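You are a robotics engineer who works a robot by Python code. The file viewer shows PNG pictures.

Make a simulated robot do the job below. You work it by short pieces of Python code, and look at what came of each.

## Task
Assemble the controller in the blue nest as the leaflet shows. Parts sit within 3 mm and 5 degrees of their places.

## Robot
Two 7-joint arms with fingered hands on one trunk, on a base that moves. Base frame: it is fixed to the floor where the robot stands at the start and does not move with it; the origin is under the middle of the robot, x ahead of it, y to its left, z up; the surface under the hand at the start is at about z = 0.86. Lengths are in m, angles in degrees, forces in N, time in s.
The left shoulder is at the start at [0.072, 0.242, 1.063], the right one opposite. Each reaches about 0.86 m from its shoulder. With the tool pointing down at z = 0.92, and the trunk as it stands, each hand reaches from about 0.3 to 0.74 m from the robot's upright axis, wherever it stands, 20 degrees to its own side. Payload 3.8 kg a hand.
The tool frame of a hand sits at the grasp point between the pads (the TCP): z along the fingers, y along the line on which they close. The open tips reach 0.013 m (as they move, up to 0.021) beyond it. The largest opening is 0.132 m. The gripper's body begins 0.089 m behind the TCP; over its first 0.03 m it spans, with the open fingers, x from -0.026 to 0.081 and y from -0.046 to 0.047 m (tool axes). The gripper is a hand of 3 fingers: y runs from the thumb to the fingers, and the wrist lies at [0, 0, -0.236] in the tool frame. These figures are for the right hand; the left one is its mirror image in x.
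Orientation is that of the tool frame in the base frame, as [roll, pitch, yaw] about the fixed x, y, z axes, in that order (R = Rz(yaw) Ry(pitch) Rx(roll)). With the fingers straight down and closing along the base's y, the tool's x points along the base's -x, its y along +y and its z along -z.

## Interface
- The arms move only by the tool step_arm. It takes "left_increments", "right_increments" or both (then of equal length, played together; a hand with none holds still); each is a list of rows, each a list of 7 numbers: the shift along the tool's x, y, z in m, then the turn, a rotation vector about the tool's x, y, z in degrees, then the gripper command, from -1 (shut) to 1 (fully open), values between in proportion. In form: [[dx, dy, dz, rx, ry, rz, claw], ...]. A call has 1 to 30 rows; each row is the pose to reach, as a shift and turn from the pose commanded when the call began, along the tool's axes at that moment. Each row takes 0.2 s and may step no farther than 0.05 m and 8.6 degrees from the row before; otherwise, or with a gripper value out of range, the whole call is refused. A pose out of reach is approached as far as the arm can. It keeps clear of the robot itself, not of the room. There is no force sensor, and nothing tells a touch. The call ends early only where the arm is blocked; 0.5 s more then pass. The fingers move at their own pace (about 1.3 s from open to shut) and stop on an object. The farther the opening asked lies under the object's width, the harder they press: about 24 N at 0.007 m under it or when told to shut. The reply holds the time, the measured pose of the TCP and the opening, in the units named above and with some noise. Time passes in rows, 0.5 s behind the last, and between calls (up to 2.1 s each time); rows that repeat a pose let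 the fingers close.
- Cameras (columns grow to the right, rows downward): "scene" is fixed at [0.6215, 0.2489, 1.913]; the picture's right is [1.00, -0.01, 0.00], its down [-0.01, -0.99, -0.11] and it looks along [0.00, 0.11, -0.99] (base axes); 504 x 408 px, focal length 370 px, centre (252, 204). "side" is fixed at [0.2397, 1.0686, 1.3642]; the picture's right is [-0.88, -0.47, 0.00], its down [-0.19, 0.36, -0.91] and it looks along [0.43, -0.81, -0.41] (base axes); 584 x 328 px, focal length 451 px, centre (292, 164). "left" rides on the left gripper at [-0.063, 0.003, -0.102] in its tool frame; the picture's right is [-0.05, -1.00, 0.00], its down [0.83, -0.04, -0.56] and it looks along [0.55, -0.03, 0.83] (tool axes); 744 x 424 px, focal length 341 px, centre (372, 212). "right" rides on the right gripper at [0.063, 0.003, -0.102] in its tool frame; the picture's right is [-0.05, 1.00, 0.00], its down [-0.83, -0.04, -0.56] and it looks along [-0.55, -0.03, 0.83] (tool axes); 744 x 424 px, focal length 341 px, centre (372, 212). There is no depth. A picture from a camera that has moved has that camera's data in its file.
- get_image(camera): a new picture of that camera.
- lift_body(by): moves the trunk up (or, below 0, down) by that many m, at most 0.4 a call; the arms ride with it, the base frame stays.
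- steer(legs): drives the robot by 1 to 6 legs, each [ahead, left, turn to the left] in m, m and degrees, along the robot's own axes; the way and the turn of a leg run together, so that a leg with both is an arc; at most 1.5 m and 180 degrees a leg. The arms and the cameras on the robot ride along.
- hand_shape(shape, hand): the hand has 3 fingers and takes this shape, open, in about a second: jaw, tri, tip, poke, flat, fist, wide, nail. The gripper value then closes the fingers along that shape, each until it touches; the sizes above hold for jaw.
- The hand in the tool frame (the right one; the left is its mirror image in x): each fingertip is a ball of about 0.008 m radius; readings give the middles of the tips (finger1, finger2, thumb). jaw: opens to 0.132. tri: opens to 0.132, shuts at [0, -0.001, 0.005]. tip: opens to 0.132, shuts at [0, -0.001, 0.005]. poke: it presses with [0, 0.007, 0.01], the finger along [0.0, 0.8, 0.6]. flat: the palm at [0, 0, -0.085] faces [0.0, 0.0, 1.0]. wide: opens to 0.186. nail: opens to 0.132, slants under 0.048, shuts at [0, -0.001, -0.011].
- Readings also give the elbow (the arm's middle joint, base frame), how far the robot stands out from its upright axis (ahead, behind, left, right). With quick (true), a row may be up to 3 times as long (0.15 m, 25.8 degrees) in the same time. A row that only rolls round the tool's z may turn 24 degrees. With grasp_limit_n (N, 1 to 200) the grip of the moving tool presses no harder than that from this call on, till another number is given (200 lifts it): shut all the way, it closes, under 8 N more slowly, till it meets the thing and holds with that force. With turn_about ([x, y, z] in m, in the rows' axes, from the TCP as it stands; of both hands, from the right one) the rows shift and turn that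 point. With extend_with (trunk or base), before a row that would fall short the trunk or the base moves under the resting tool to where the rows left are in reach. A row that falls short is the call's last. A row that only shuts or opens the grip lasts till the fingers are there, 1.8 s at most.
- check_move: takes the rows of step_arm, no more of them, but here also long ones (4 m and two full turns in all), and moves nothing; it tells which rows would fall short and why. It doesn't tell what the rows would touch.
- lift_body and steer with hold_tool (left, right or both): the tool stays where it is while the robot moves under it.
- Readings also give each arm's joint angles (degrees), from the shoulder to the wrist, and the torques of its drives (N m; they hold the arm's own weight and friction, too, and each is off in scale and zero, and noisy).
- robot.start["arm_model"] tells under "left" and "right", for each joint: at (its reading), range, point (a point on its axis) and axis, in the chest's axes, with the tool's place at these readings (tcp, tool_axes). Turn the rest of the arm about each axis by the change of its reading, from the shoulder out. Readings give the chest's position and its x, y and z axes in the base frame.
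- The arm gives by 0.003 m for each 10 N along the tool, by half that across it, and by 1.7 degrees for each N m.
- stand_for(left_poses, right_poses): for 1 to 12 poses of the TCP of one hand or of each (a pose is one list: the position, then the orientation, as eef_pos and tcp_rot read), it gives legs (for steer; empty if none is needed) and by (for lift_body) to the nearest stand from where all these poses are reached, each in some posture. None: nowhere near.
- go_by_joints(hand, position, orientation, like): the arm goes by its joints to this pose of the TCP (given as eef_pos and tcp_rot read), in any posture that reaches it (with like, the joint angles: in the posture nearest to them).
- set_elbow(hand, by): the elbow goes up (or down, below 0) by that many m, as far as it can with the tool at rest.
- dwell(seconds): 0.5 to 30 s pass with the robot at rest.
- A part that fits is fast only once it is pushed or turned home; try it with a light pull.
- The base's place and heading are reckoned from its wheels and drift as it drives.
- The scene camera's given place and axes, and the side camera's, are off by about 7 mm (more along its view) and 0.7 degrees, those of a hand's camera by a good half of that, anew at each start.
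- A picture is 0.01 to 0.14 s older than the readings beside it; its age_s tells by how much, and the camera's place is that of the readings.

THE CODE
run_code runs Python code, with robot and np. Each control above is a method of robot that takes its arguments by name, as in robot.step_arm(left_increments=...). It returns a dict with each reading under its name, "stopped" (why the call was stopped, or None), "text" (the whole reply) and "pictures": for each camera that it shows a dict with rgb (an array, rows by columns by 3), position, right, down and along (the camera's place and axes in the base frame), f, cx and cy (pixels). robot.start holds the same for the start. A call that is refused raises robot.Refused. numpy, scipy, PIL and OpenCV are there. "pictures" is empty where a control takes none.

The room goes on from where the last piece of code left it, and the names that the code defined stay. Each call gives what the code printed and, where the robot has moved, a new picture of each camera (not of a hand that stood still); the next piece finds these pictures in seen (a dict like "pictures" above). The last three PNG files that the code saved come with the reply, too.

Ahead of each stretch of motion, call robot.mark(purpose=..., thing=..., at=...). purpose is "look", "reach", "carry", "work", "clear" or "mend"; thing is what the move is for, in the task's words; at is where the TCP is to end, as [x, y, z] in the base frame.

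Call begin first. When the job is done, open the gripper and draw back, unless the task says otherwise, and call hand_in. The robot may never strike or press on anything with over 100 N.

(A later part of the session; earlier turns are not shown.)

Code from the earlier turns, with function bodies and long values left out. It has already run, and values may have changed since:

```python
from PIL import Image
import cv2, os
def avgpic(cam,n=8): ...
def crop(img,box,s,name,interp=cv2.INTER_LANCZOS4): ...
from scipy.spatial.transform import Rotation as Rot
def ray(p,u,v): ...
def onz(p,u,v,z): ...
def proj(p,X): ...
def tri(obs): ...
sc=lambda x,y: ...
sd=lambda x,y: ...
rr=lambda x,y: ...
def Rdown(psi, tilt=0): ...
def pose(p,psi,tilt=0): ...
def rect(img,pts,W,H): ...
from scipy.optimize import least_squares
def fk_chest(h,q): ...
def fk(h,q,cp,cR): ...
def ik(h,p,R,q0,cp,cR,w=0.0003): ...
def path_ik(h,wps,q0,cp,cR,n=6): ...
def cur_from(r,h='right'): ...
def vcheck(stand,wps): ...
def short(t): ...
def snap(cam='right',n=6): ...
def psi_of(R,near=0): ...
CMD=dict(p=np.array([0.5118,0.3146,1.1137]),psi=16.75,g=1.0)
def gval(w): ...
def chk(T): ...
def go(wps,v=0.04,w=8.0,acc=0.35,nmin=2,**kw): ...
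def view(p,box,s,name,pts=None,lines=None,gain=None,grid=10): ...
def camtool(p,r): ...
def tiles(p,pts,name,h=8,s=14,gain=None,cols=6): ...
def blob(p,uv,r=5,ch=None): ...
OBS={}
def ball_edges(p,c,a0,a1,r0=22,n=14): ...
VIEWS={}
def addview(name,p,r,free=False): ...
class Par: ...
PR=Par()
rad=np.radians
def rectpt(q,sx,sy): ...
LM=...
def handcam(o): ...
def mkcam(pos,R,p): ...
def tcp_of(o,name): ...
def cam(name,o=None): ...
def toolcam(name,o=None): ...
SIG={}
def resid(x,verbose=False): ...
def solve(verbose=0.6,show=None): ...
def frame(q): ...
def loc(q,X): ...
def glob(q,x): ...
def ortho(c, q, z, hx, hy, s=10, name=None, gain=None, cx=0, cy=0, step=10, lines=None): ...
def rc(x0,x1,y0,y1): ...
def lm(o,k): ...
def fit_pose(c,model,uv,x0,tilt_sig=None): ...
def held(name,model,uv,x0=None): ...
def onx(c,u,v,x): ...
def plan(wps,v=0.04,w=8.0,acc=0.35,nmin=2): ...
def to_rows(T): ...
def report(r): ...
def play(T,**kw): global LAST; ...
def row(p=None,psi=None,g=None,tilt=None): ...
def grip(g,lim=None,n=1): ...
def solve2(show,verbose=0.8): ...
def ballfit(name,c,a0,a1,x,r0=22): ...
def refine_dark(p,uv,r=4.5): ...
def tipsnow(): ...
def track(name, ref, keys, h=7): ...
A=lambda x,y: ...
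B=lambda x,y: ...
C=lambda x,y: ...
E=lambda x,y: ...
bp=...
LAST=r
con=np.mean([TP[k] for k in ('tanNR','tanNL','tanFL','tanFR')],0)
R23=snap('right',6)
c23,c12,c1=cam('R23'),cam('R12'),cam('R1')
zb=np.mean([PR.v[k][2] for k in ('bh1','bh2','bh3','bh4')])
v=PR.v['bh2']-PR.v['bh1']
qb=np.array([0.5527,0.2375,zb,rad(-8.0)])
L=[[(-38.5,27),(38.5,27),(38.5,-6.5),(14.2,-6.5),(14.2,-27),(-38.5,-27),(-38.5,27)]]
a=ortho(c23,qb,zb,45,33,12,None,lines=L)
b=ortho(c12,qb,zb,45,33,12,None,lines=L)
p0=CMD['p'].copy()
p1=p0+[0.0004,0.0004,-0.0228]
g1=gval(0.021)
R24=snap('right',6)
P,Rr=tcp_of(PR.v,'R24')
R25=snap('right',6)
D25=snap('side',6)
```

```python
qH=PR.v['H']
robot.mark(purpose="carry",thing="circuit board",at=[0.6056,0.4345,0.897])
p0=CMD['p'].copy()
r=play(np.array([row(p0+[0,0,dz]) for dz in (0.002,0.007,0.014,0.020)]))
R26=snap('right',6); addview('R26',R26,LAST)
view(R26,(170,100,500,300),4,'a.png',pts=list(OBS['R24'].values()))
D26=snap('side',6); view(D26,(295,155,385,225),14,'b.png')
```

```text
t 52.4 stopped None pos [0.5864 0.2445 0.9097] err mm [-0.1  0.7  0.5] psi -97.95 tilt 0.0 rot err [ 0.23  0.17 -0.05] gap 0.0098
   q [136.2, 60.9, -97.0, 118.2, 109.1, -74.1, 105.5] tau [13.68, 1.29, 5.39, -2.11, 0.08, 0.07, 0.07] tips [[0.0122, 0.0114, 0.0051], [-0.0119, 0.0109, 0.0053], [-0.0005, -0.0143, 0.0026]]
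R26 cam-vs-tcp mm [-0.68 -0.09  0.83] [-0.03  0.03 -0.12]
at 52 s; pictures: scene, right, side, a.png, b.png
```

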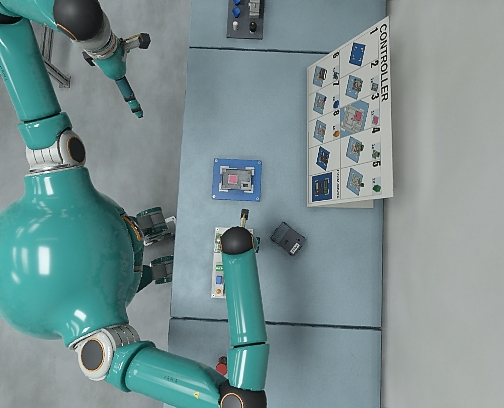

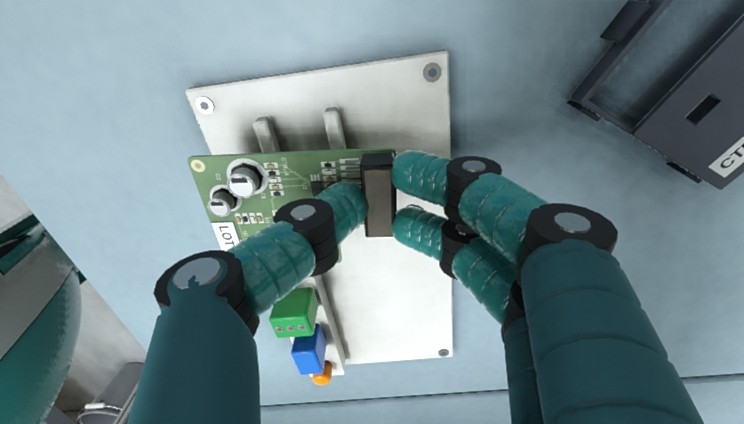

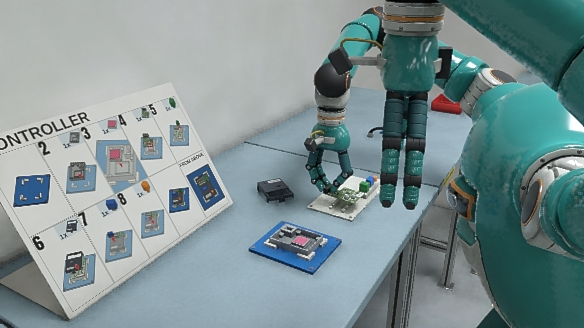

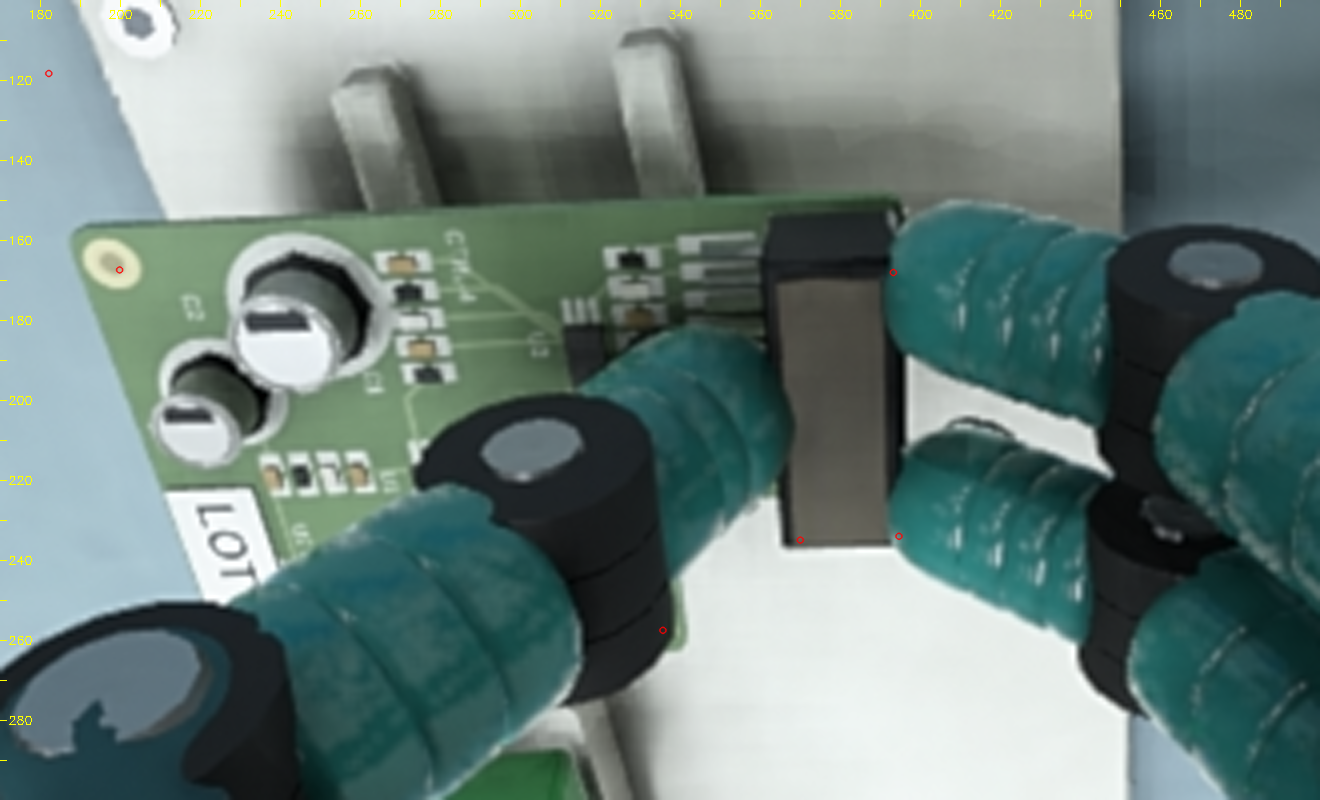

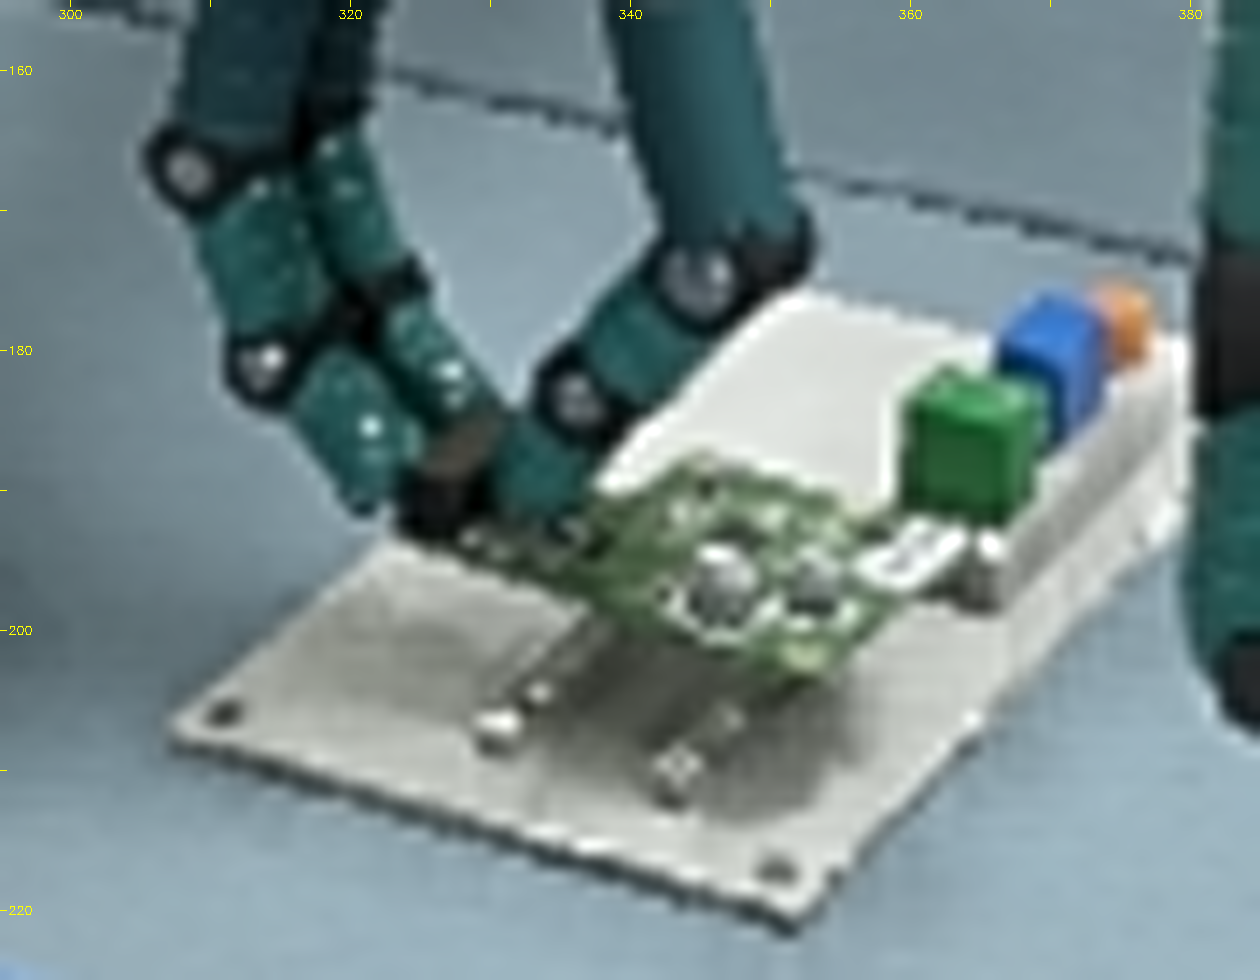

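```python
def match(pa,ua,pb,ub,h=7,sr=8,M=np.eye(2)):
    A=cv2.cvtColor(pa['f32'],cv2.COLOR_RGB2GRAY);Bm=cv2.cvtColor(pb['f32'],cv2.COLOR_RGB2GRAY);s=6
    g=np.arange(-h*s,h*s+1)/s; gx,gy=np.meshgrid(g,g)
    tpl=cv2.remap(A,(ua[0]-.5+M[0,0]*gx+M[0,1]*gy).astype(np.float32),(ua[1]-.5+M[1,0]*gx+M[1,1]*gy).astype(np.float32),cv2.INTER_CUBIC)
    g2=np.arange(-(h+sr)*s,(h+sr)*s+1)/s; gx,gy=np.meshgrid(g2,g2)
    win=cv2.remap(Bm,(ub[0]-.5+gx).astype(np.float32),(ub[1]-.5+gy).astype(np.float32),cv2.INTER_CUBIC)
    _,mx,_,l=cv2.minMaxLoc(cv2.matchTemplate(win,tpl,cv2.TM_CCOEFF_NORMED))
    return np.array(ub)+np.array(l)/s-sr,mx
c24=cam('R24'); zb=np.mean([PR.v[k][2] for k in ('bh1','bh2','bh3','bh4')]); qb[2]=zb
BF=[((200,167.5),0),((273,167),0.0005),((277,190),0.0005),((247,219),0.0005),((214,224),0),((330,165),0.0005),((343,161),0),((241,181),0.0075),((219,205),0.0075),((220,178),0),((285,164),0),((366,168.5),0.011),((370,234),0.011),((364,154),0)]
BMod=np.array([loc(qb,onz(c24,*u,zb+h)) for u,h in BF])
def board_in_tool(p,sr=8):
    uv=[];mm=[]
    for (u,h),m in zip(BF,BMod):
        v,q=match(R24,u,p,u,h=5,sr=sr)
        if q>0.8: uv.append(v);mm.append(m)
    P,Rr=tcp_of(PR.v,'R24'); R0_=Rr.inv()*Rot.from_euler('z',qb[3]); t0=Rr.inv().apply(qb[:3]-P)
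    tc=toolcam('R24');mm=np.array(mm);uv=np.array(uv)
    s=least_squares(lambda x:(proj(tc,(Rot.from_rotvec(x[3:])*R0_).apply(mm)+t0+x[:3])-uv).ravel()/0.3,np.zeros(6),x_scale=1e-3,loss='soft_l1')
    print('n',len(uv),'shift',s.x[:3]*1000,'rot',np.degrees(s.x[3:]),'rms',s.fun.std()*0.3,'sd',np.sqrt(np.diag(np.linalg.inv(s.jac.T@s.jac)))*[1e3,1e3,1e3,57,57,57])
    return t0+s.x[:3],Rot.from_rotvec(s.x[3:])*R0_
tB,RB=board_in_tool(R26)
qH=PR.v['H']
def tool_for(q,off,tO,RO,dyaw=0):
    # tool (pos, psi) that puts the object's origin at glob(q,off) with the frame's yaw
    ps=-90.
    for i in range(3):
        ax=(Rdown(ps)*RO).apply([1,0,0]); ps+=np.degrees(q[3])+dyaw-np.degrees(np.arctan2(ax[1],ax[0]))
    return glob(q,off)-Rdown(ps).apply(tO),ps
tgt,ps=tool_for(qH,[-0.0006,0.0006,0.0075],tB,RB); print(tgt,ps)
p0=CMD['p'].copy()
r=go([(p0+[0.003,0.03,0.012],None,None),(tgt+[-0.002,-0.02,0.014],ps,None),(tgt,ps,None)],v=0.025,acc=0.25)
R27=snap('right',6); addview('R27',R27,LAST); c27=cam('R27')
view(R27,(130,40,500,320),4,'a.png',pts=[proj(c27,lm(PR.v,k)) for k in ('HNL','HNR','HFL','HFR','g1','g2','g3','g4','n1','n2','n3','n4')])
```

```text
n 13 shift [ 0.2063 -0.8387  0.0897] rot [-0.3823  0.1105  0.3994] rms 0.19765271298981102 sd [0.1631 0.1245 0.2923 0.2703 0.3161 0.1438]
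[0.607  0.4347 0.906 ] -92.9678972058395
11 rows
t 54.9 stopped None pos [0.6047 0.4354 0.9055] err mm [-2.3  0.7 -0.5] psi -92.97 tilt 0.0 rot err [0.2  0.09 0.07] gap 0.0098
   q [136.1, 26.9, -94.6, 77.0, 113.8, -78.4, 94.1] tau [16.93, 4.82, 5.27, -2.05, -0.02, 0.22, 0.03] tips [[0.0122, 0.0114, 0.0051], [-0.0119, 0.0109, 0.0053], [-0.0005, -0.0143, 0.0026]]
R27 cam-vs-tcp mm [ 0.67  0.37 -0.4 ] [-0.02 -0.02 -0.09]
at 55 s; pictures: scene, right, side, a.png
```

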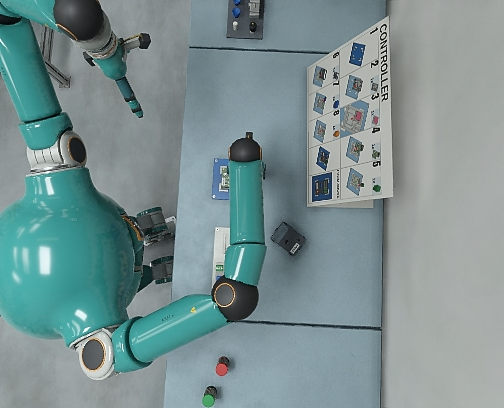

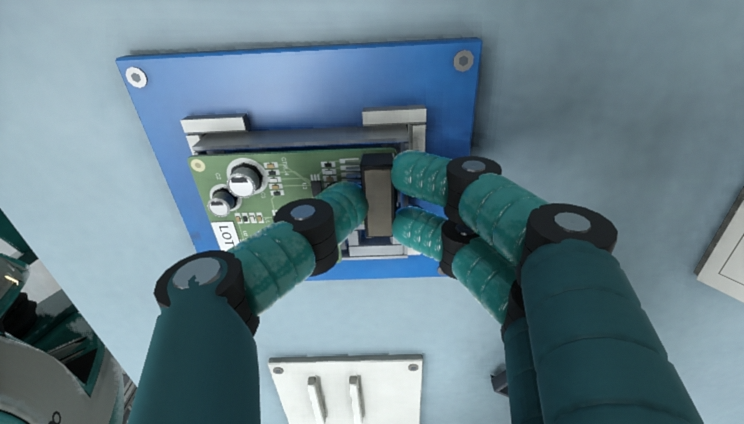

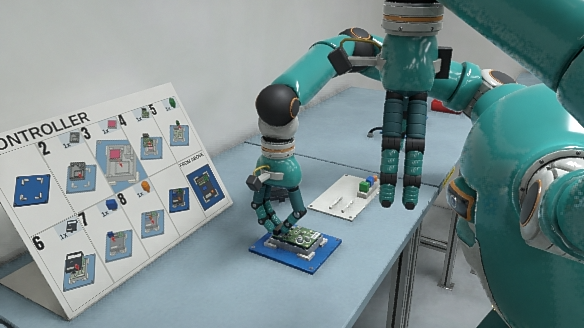

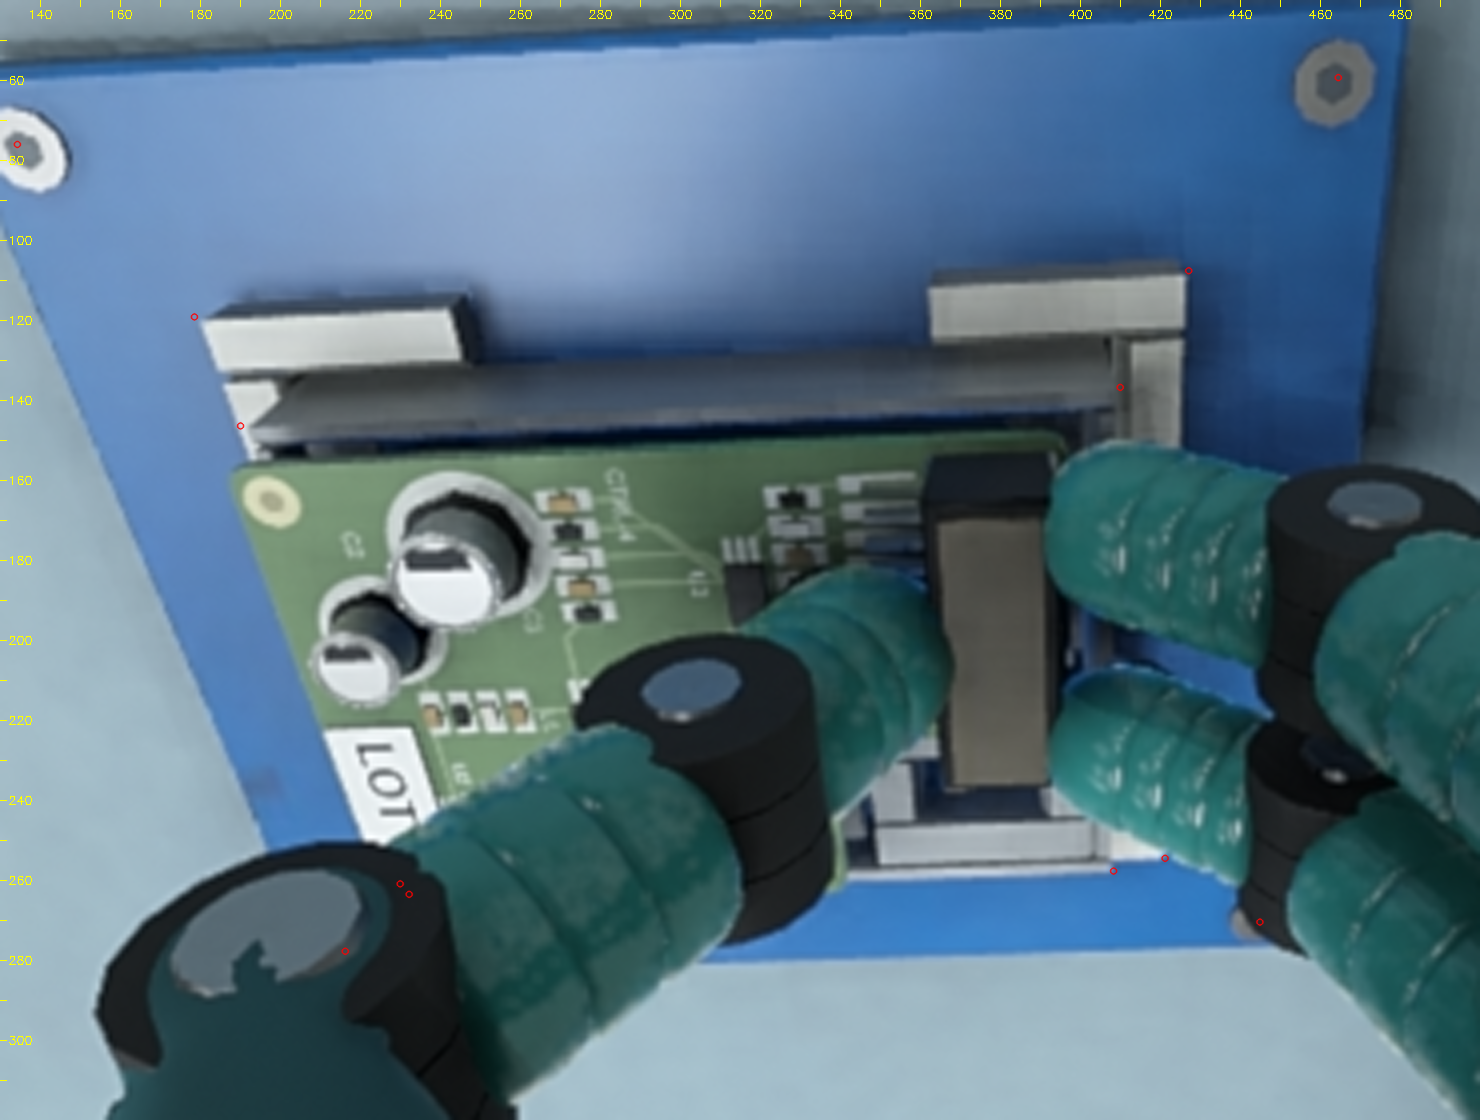

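```python
OBS['R27']={'n1':refine_dark(R27,(135.7,77.3),6.5),'n2':refine_dark(R27,(463.4,60.8),6.5),'g1':(180.2,120.1),'g2':(426.8,108.6),'g3':(420.6,254.2),'HNL':(191.7,147),'HFL':(409.3,137.6),'HFR':(408,257.8),'t1':(278,370.3),'t2':(413.2,367.5)}
for k in ('t1','t2'): OBS['R27'][k]=refine_dark(R27,OBS['R27'][k],3); SIG[('R27',k)]=0.5
for k in ('HFL','HFR','g3'): SIG[('R27',k)]=0.6
tiles(R27,OBS['R27'],'a.png',h=10,s=11)
solve2(['X','H','dR27'],0.9)
def board_state(name):
    tB,RB=board_in_tool(VIEWS[name]['p']); P,Rr=tcp_of(PR.v,name); qH=PR.v['H']
    Xb=P+Rr.apply(tB); Rb=Rot.from_euler('z',-qH[3])*Rr*RB; o=loc(qH,Xb)
    print('tcp',P,'cmd',CMD['p'],'board in H',o*1000,'rot',Rb.as_rotvec(degrees=True))
    for nm,c in dict(NL=(-38.7,26.7),NR=(-38.7,-27),notchR=(14.3,-27),notchIn=(14.3,-6.5),FR=(38.8,-6.5),FL=(38.8,26.7)).items(): print('   ',nm,np.round(o*1000+Rb.apply([*c,-1.6]),1))
    return o,Rb
o,Rb=board_state('R27')
ortho(cam('R27'),PR.v['H'],PR.v['H'][2],50,40,12,'b.png',lines=[rc(-42.1,42.1,-30,30),rc(14.7,39.7,-27.6,-6.7)])
```

```text
R0 pFL [-0.93 -0.4 ]
R8 HFR [ 1.22 -0.11]
R20 HFL [-0.96  0.07]
R12 tanNL [ 1.09 -0.13]
cost 301.80231248941317 518
X [ 2.49 -3.   -1.47  5.92 -3.24  0.21] +- [0.16 0.17 0.42 0.74 0.86 0.9 ]
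H [573.46 425.58 885.55 -56.72  42.21  29.89] +- [0.16 0.16 0.45 1.24 0.07 0.05]
dR27 [ 0.09  0.49  0.77 -0.22  0.41 -0.2 ] +- [0.2  0.21 0.19 1.32 1.53 0.88]

n 13 shift [ 0.4027 -0.7958 -0.3089] rot [-0.7702 -0.0313  0.6965] rms 2.1617717572717816 sd [0.2523 0.2063 0.5261 0.469  0.3928 0.1836]
tcp [0.6051 0.4361 0.9061] cmd [0.607  0.4347 0.906 ] board in H [-2.5105  2.1672  8.0914] rot [-0.0511 -0.7871 -0.2821]
    NL [-41.1  29.1   5.9]
    NR [-41.3 -24.6   6. ]
    notchR [ 11.7 -24.9   6.7]
    notchIn [11.8 -4.4  6.7]
    FR [36.3 -4.5  7. ]
    FL [36.4 28.7  7. ]
at 55 s; pictures: a.png, b.png
```

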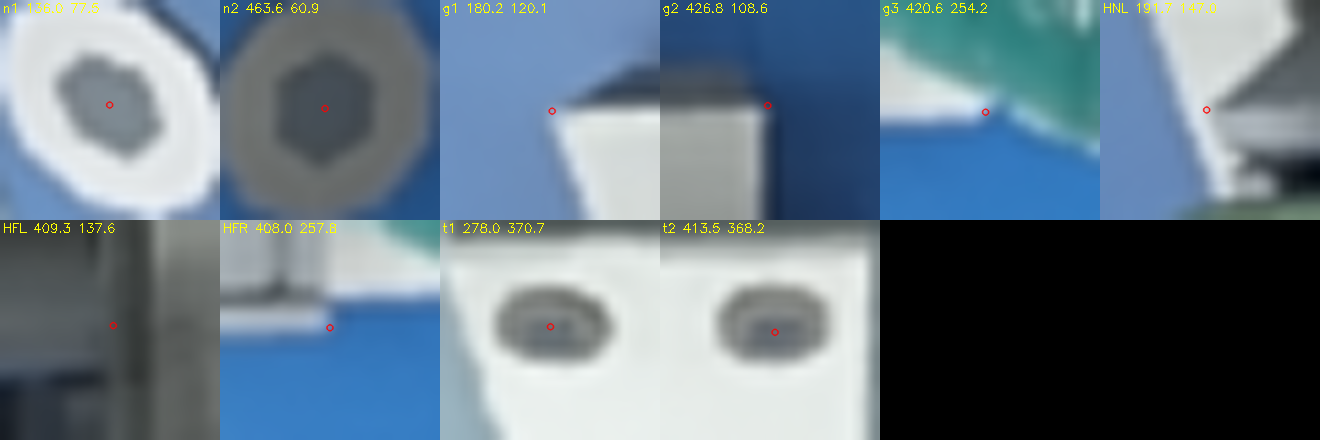

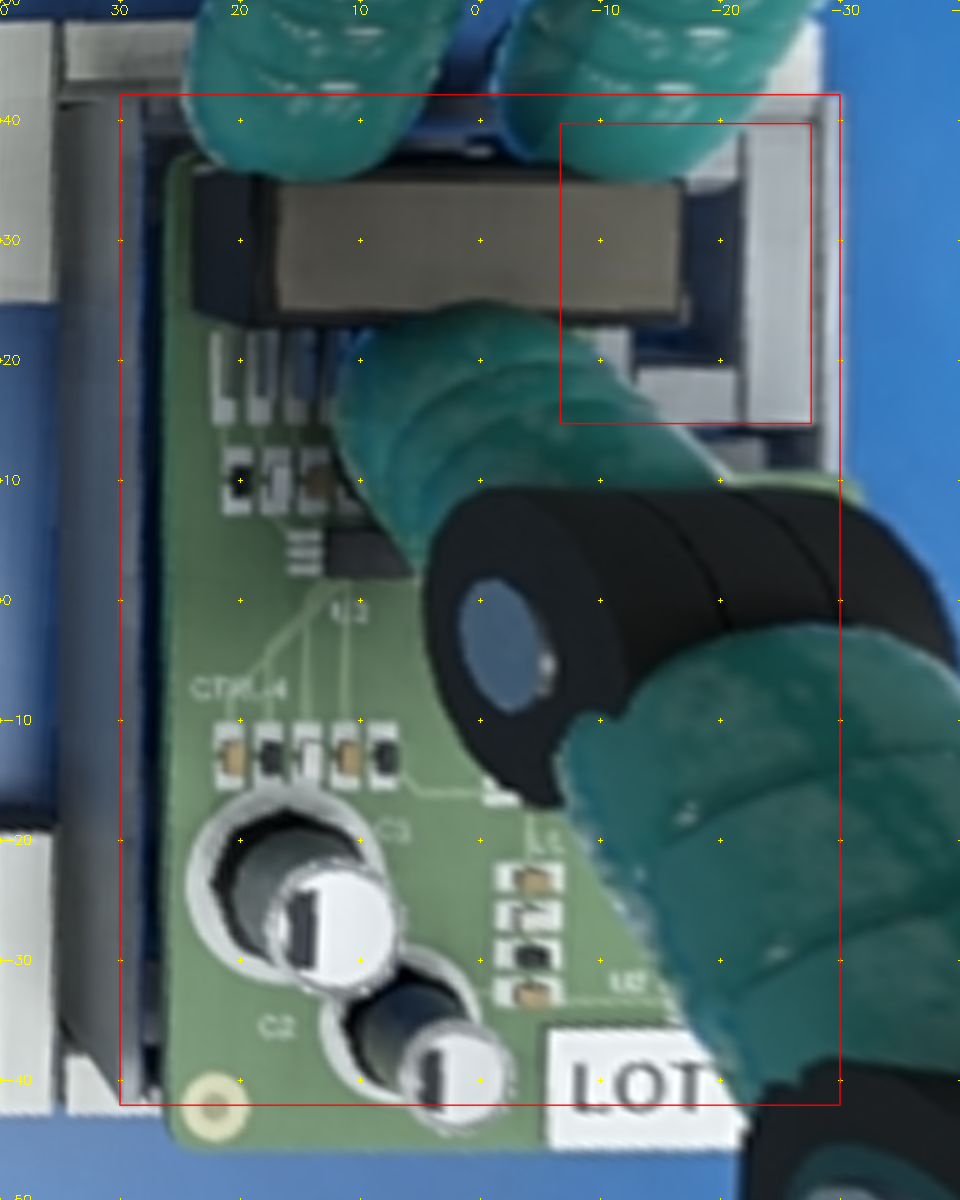

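```python
BUV26={u:match(R24,u,R26,u,h=5,sr=6)[0] for u,h in BF}
def board_in_tool(p,sr=3):
    uv=[];mm=[]
    for (u,h),m in zip(BF,BMod):
        v,q=match(R24,u,p,BUV26[u],h=5,sr=sr)
        if q>0.85 and np.abs(v-BUV26[u]).max()<sr-0.2: uv.append(v);mm.append(m)
    P,Rr=tcp_of(PR.v,'R24'); R0_=Rr.inv()*Rot.from_euler('z',qb[3]); t0=Rr.inv().apply(qb[:3]-P)
    tc=toolcam('R24');mm=np.array(mm);uv=np.array(uv)
    s=least_squares(lambda x:np.r_[(proj(tc,(Rot.from_rotvec(x[3:])*R0_).apply(mm)+t0+x[:3])-uv).ravel()/0.3,x[4]/rad(0.5)],np.zeros(6),x_scale=1e-3,loss='soft_l1')
    print('n',len(uv),'shift',s.x[:3]*1000,'rot',np.degrees(s.x[3:]),'rms',s.fun.std()*0.3)
    return t0+s.x[:3],Rot.from_rotvec(s.x[3:])*R0_
o,Rb=board_state('R27')
qH=PR.v['H']; p0=CMD['p'].copy()
d=Rot.from_euler('z',qH[3]).apply([(-0.00055-o[0])*0.8,(0.00065-o[1])*0.8,0]); dz=0.0032-o[2]
dps=-Rb.as_rotvec(degrees=True)[2]*0.0
r=play(np.array([row(p0+d*0.6+[0,0,dz*0.4]),row(p0+d+[0,0,dz])]))
R28=snap('right',6); addview('R28',R28,LAST)
OBS['R28']=track('R28','R27',list(OBS['R27']))
for k in ('HFL','HFR','g3','t1','t2'): SIG[('R28',k)]=0.6
solve2(['H','dR28'],1.0)
o,Rb=board_state('R28')
view(R28,(130,40,500,320),4,'a.png',pts=list(OBS['R28'].values()))
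```

```text
n 10 shift [ 0.0083 -1.1443  0.7431] rot [0.4398 0.0393 0.9326] rms 0.20068592136177432
tcp [0.6051 0.4361 0.9061] cmd [0.607  0.4347 0.906 ] board in H [-2.8591  1.7742  7.0389] rot [ 0.0173  0.4238 -0.5143]
    NL [-41.3  28.8   5.7]
    NR [-41.8 -24.9   5.7]
    notchR [ 11.2 -25.4   5.3]
    notchIn [11.4 -4.9  5.3]
    FR [35.9 -5.1  5.2]
    FL [36.2 28.1  5.2]
t 55.8 stopped None pos [0.6081 0.433  0.903 ] err mm [-0.7 -0.7  0.9] psi -92.97 tilt 0.0 rot err [ 0.3  -0.02  0.07] gap 0.0098
   q [135.7, 27.3, -94.8, 77.4, 113.4, -78.0, 94.0] tau [16.6, 4.28, 4.99, -2.04, -0.04, 0.21, 0.09] tips [[0.0122, 0.0114, 0.0051], [-0.0119, 0.0109, 0.0053], [-0.0005, -0.0143, 0.0026]]
R28 cam-vs-tcp mm [ 0.25 -0.44  0.47] [-0.   -0.08 -0.01]
lost HFL 0.72
R8 HFR [ 1.29 -0.17]
R12 tanNL [ 1.1  -0.13]
R28 g3 [-0.74  1.07]
cost 316.4681781789263 536
H [573.54 425.51 885.57 -57.31  42.21  29.9 ] +- [0.15 0.15 0.44 1.21 0.07 0.05]
dR28 [-0.61  0.67 -0.03 -0.48 -0.29 -0.4 ] +- [0.19 0.2  0.18 1.34 1.55 0.88]

n 11 shift [ 0.2076 -0.9318  0.218 ] rot [-0.2572  0.0799  0.6625] rms 0.27897566106722904
tcp [0.6076 0.4335 0.9032] cmd [0.6088 0.4337 0.9021] board in H [-0.1044 -0.3611  4.5418] rot [ 0.1518 -0.4432 -0.1866]
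    NL [-38.7  26.5   2.7]
    NR [-38.9 -27.2   2.6]
    notchR [ 14.1 -27.4   3. ]
    notchIn [14.2 -6.9  3. ]
    FR [38.7 -7.   3.2]
    FL [38.8 26.2  3.3]
at 56 s; pictures: scene, right, side, a.png
```

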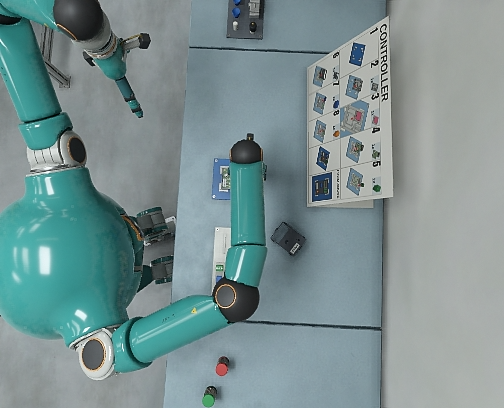

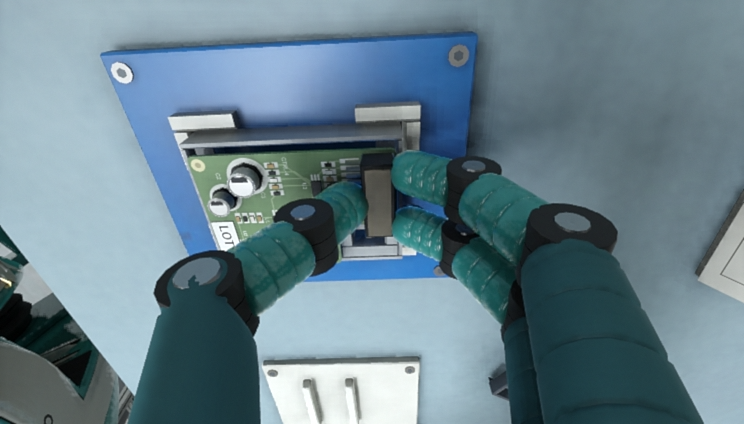

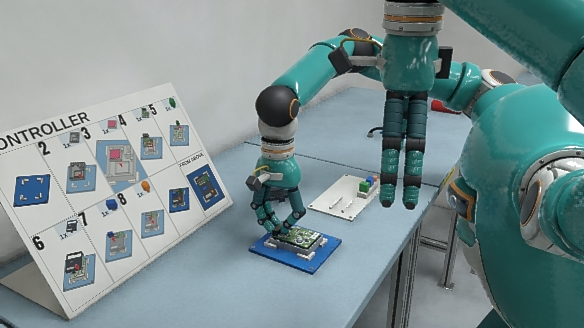

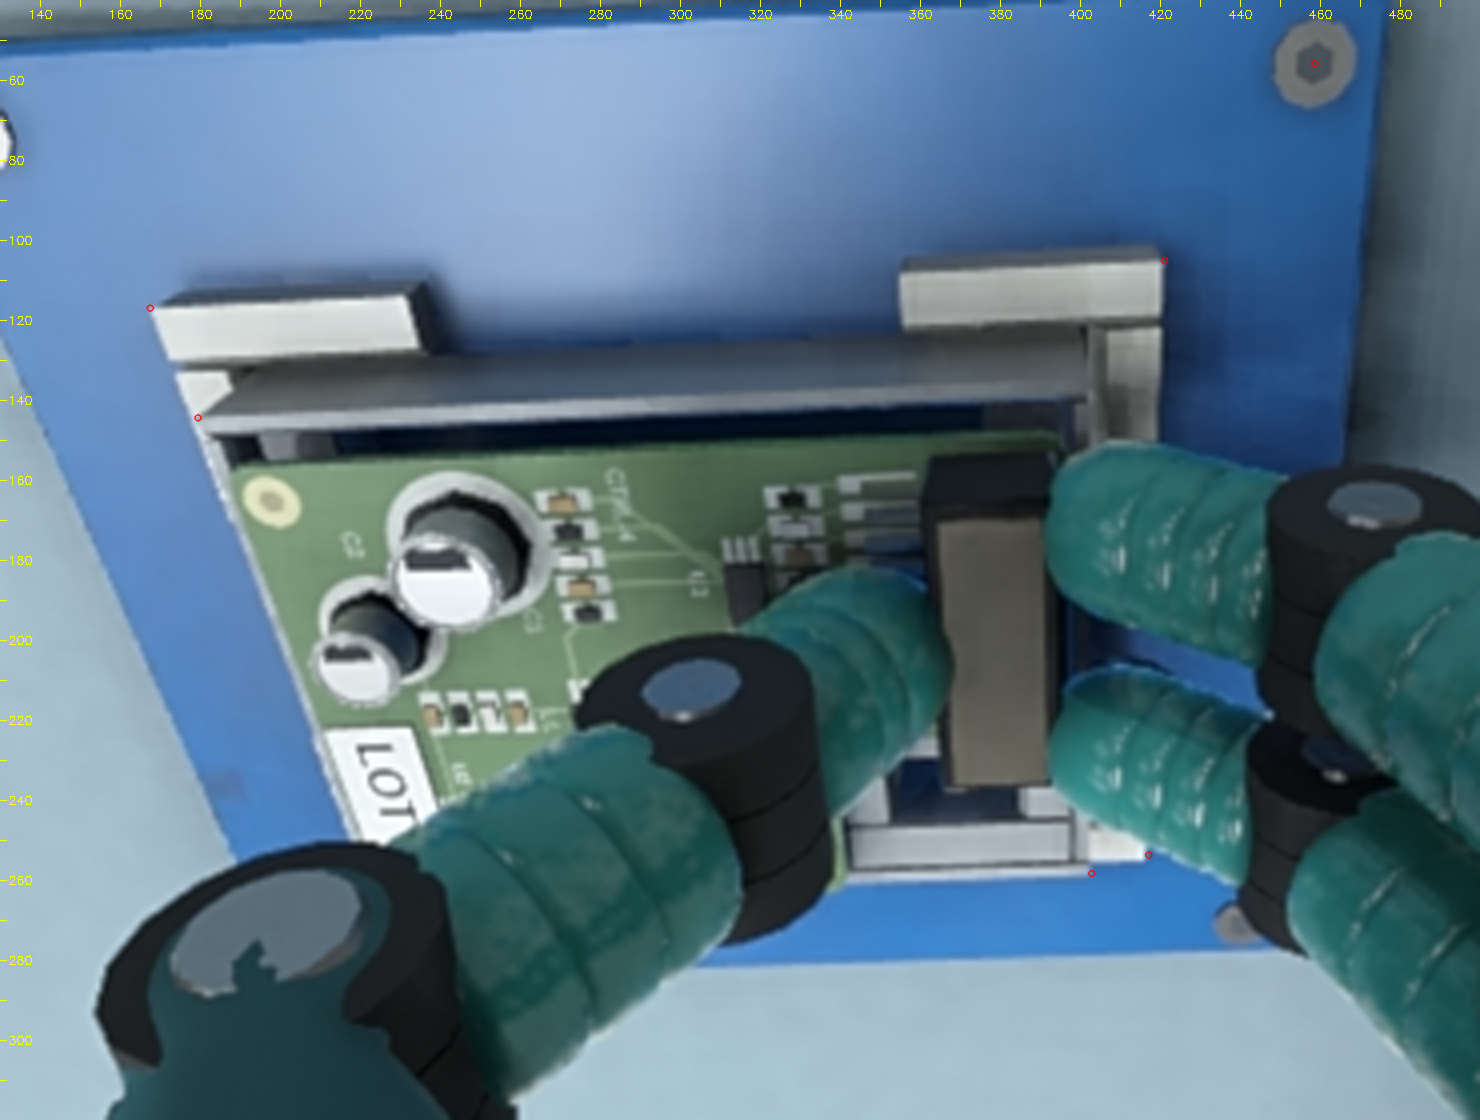

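```python
tB,RB=board_in_tool(R28)
p0=CMD['p'].copy(); d=Rot.from_euler('z',qH[3]).apply([-0.0004,0.0010,-0.0019])
r=play(np.array([row(p0+d,psi=CMD['psi']+0.15)]))
def nest_view(name,ref,keys=None,soft=('HFL','HFR','g3','t1','t2'),show=None):
    p=snap('right',6); addview(name,p,LAST)
    OBS[name]=track(name,ref,keys or list(OBS[ref]))
    for k in soft: SIG[(name,k)]=0.6
    solve2(show or ['H','d'+name],1.4); return p
R29=nest_view('R29','R27')
o,Rb=board_state('R29')
view(R29,(160,100,440,290),5,'a.png',pts=list(OBS['R29'].values()))
```

```text
n 11 shift [ 0.2076 -0.9318  0.218 ] rot [-0.2572  0.0799  0.6625] rms 0.27897566106722904
t 56.2 stopped None pos [0.6085 0.4342 0.9011] err mm [ 0.1 -0.5  0.9] psi -92.82 tilt 0.0 rot err [ 0.2  -0.01 -0.08] gap 0.0098
   q [135.5, 27.1, -94.8, 77.2, 113.3, -77.9, 94.0] tau [16.66, 4.26, 5.19, -2.48, 0.01, 0.15, 0.0] tips [[0.0122, 0.0114, 0.0051], [-0.0119, 0.0109, 0.0053], [-0.0005, -0.0143, 0.0026]]
R29 cam-vs-tcp mm [-1.65 -1.33 -0.  ] [-0.02 -0.02 -0.09]
lost g3 0.69
lost HFL 0.6
cost 328.07096674381864 552
H [573.57 425.44 885.6  -57.71  42.21  29.91] +- [0.15 0.15 0.44 1.18 0.07 0.05]
dR29 [-0.04  0.71 -0.28  0.51 -0.19  0.51] +- [0.18 0.19 0.18 1.34 1.55 0.88]

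n 10 shift [-0.0915 -1.2188  0.724 ] rot [0.4592 0.0334 1.0053] rms 0.21999739619873632
tcp [0.6076 0.4342 0.9008] cmd [0.6084 0.4347 0.9002] board in H [-0.4473  0.2423  1.6223] rot [ 0.0516  0.3081 -0.4912]
    NL [-38.9  27.3   0.3]
    NR [-39.4 -26.4   0.2]
    notchR [ 13.6 -26.9  -0.1]
    notchIn [13.8 -6.4 -0.1]
    FR [38.3 -6.6 -0.2]
    FL [38.6 26.6 -0.2]
at 56 s; pictures: scene, side, a.png
```

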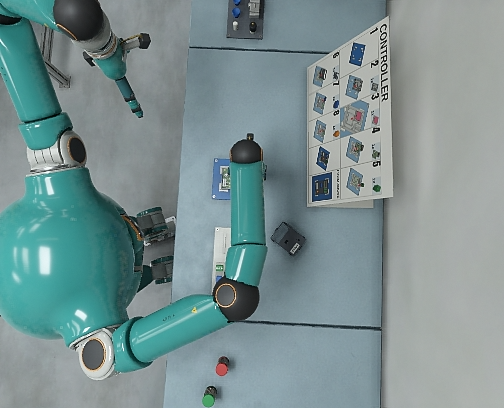

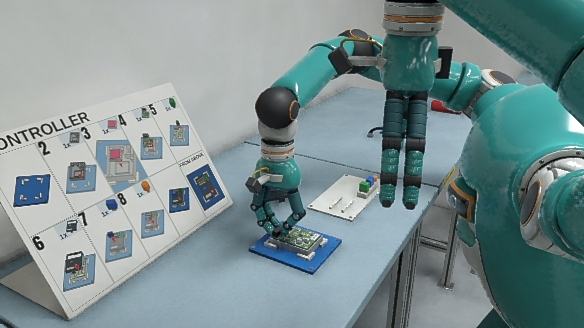

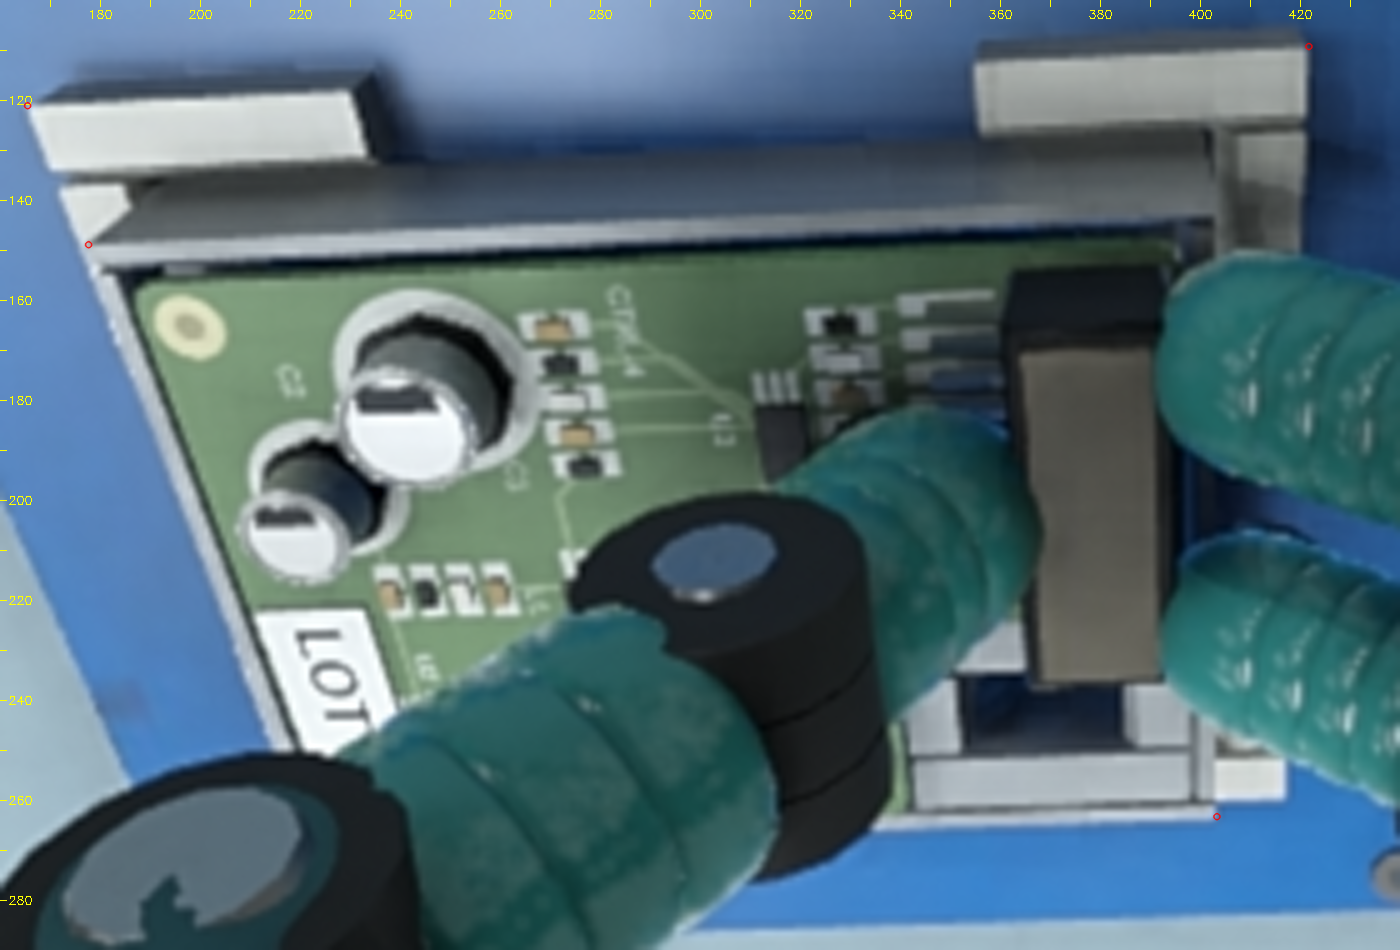

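```python
p0=CMD['p'].copy(); d=Rot.from_euler('z',qH[3]).apply([0,0.0002,-0.0028])
r=play(np.array([row(p0+d*0.5),row(p0+d)]))
R30=nest_view('R30','R29')
o,Rb=board_state('R30')
view(R30,(160,100,440,290),5,'a.png',pts=list(OBS['R30'].values()))
```

```text
t 56.8 stopped None pos [0.6087 0.4339 0.8975] err mm [ 0.2 -1.   0.1] psi -92.82 tilt 0.0 rot err [ 0.3  -0.01 -0.08] gap 0.0098
   q [135.3, 27.1, -94.9, 77.3, 113.1, -77.7, 94.0] tau [16.78, 4.16, 5.05, -1.97, -0.01, 0.2, 0.04] tips [[0.0122, 0.0114, 0.0051], [-0.0119, 0.0109, 0.0053], [-0.0005, -0.0143, 0.0026]]
R30 cam-vs-tcp mm [-1.21  0.71  1.87] [-0.09 -0.01 -0.04]
R8 HFR [ 1.41 -0.27]
cost 337.52759753329303 568
H [573.61 425.44 885.54 -57.92  42.21  29.92] +- [0.14 0.14 0.44 1.16 0.07 0.05]
dR30 [-0.28 -0.07  0.27  0.15 -0.17 -0.57] +- [0.17 0.17 0.18 1.31 1.55 0.87]

n 10 shift [-0.0854 -1.2154  0.689 ] rot [0.416  0.0419 1.0703] rms 0.22940527411590964
tcp [0.6078 0.4342 0.8987] cmd [0.6085 0.4349 0.8974] board in H [-0.3396  0.2211 -0.3927] rot [ 0.1036  0.2714 -0.5805]
    NL [-38.8  27.3  -1.8]
    NR [-39.3 -26.4  -1.9]
    notchR [ 13.7 -26.9  -2.1]
    notchIn [13.9 -6.4 -2.1]
    FR [38.4 -6.7 -2.2]
    FL [38.7 26.5 -2.1]
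at 57 s; pictures: scene, side, a.png
```

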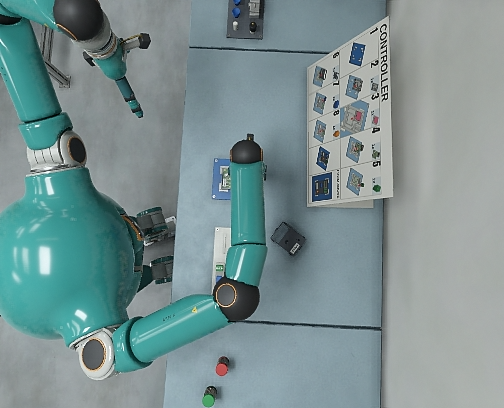

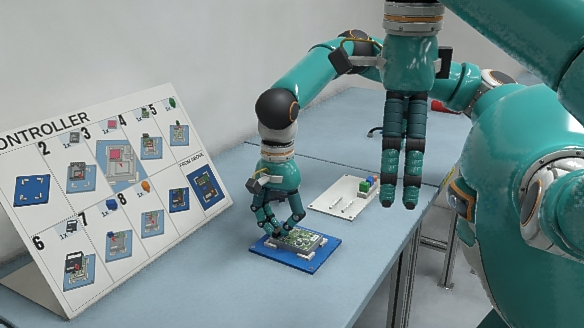

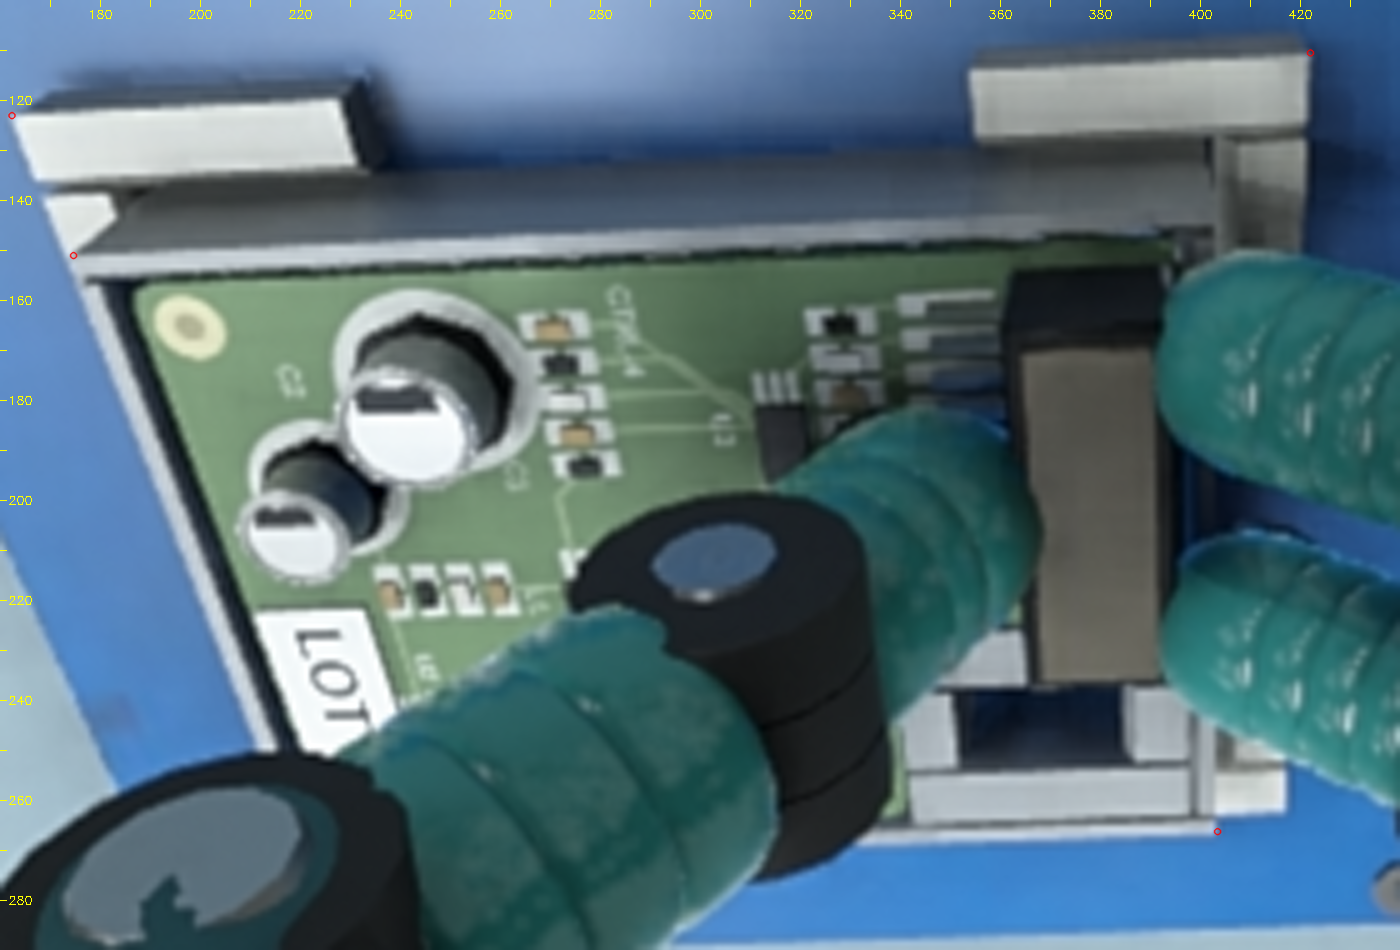

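```python
p0=CMD['p'].copy(); p1=p0+[0,0,-0.001]
robot.mark(purpose="clear",thing="circuit board",at=list(map(float,p1+[0,0,0.03])))
r=play(np.array([row(p1),row(p1,g=gval(0.02))]))
R31=nest_view('R31','R30')
view(R31,(160,100,440,290),5,'a.png',pts=list(OBS['R31'].values()))
def board_pose(name,sr=9):
    p=VIEWS[name]['p']; c=cam(name); qH=PR.v['H']; uv=[];mm=[]
    for (u,h),m in zip(BF,BMod):
        g=proj(c,glob(qH,m+[-0.0004,0.0003,-0.003])); v,q=match(R24,u,p,g,h=5,sr=4)
        if q>0.85 and np.abs(v-g).max()<3.8: uv.append(v);mm.append(m)
    mm=np.array(mm);uv=np.array(uv)
    s=least_squares(lambda x:np.r_[(proj(c,glob(qH,Rot.from_rotvec(x[3:]).apply(mm)+x[:3]))-uv).ravel()/0.3,x[3:5]/rad(1)],np.zeros(6),x_scale=1e-3,loss='soft_l1')
    print('n',len(uv),'board in H',s.x[:3]*1000,np.degrees(s.x[3:]),'rms',s.fun.std()*.3)
board_pose('R31')
```

```text
t 58.2 stopped None pos [0.6069 0.4359 0.898 ] err mm [-1.6  1.   1.6] psi -92.82 tilt 0.0 rot err [ 0.3  -0.01 -0.08] gap 0.0206
   q [135.2, 26.8, -94.9, 77.0, 113.1, -77.7, 94.0] tau [16.93, 4.77, 5.08, -2.09, 0.05, 0.13, 0.02] tips [[0.0121, 0.0176, 0.0041], [-0.013, 0.0183, 0.0044], [-0.0006, -0.0188, 0.0037]]
R31 cam-vs-tcp mm [ 0.66 -0.81 -0.19] [-0.04 -0.04 -0.03]
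R8 HFR [ 1.42 -0.29]
R31 HNL [0.08 1.43]
cost 359.420077412511 584
H [573.58 425.47 885.51 -57.82  42.22  29.93] +- [0.14 0.14 0.43 1.14 0.07 0.05]
dR31 [ 0.5  -0.28 -0.19 -0.28 -0.35  0.35] +- [0.16 0.16 0.17 1.32 1.55 0.89]

n 11 board in H [ 0.0423  1.4982 -1.3426] [ 0.0608 -0.296   0.126 ] rms 0.10789936966335756
at 58 s; pictures: scene, right, side, a.png
```

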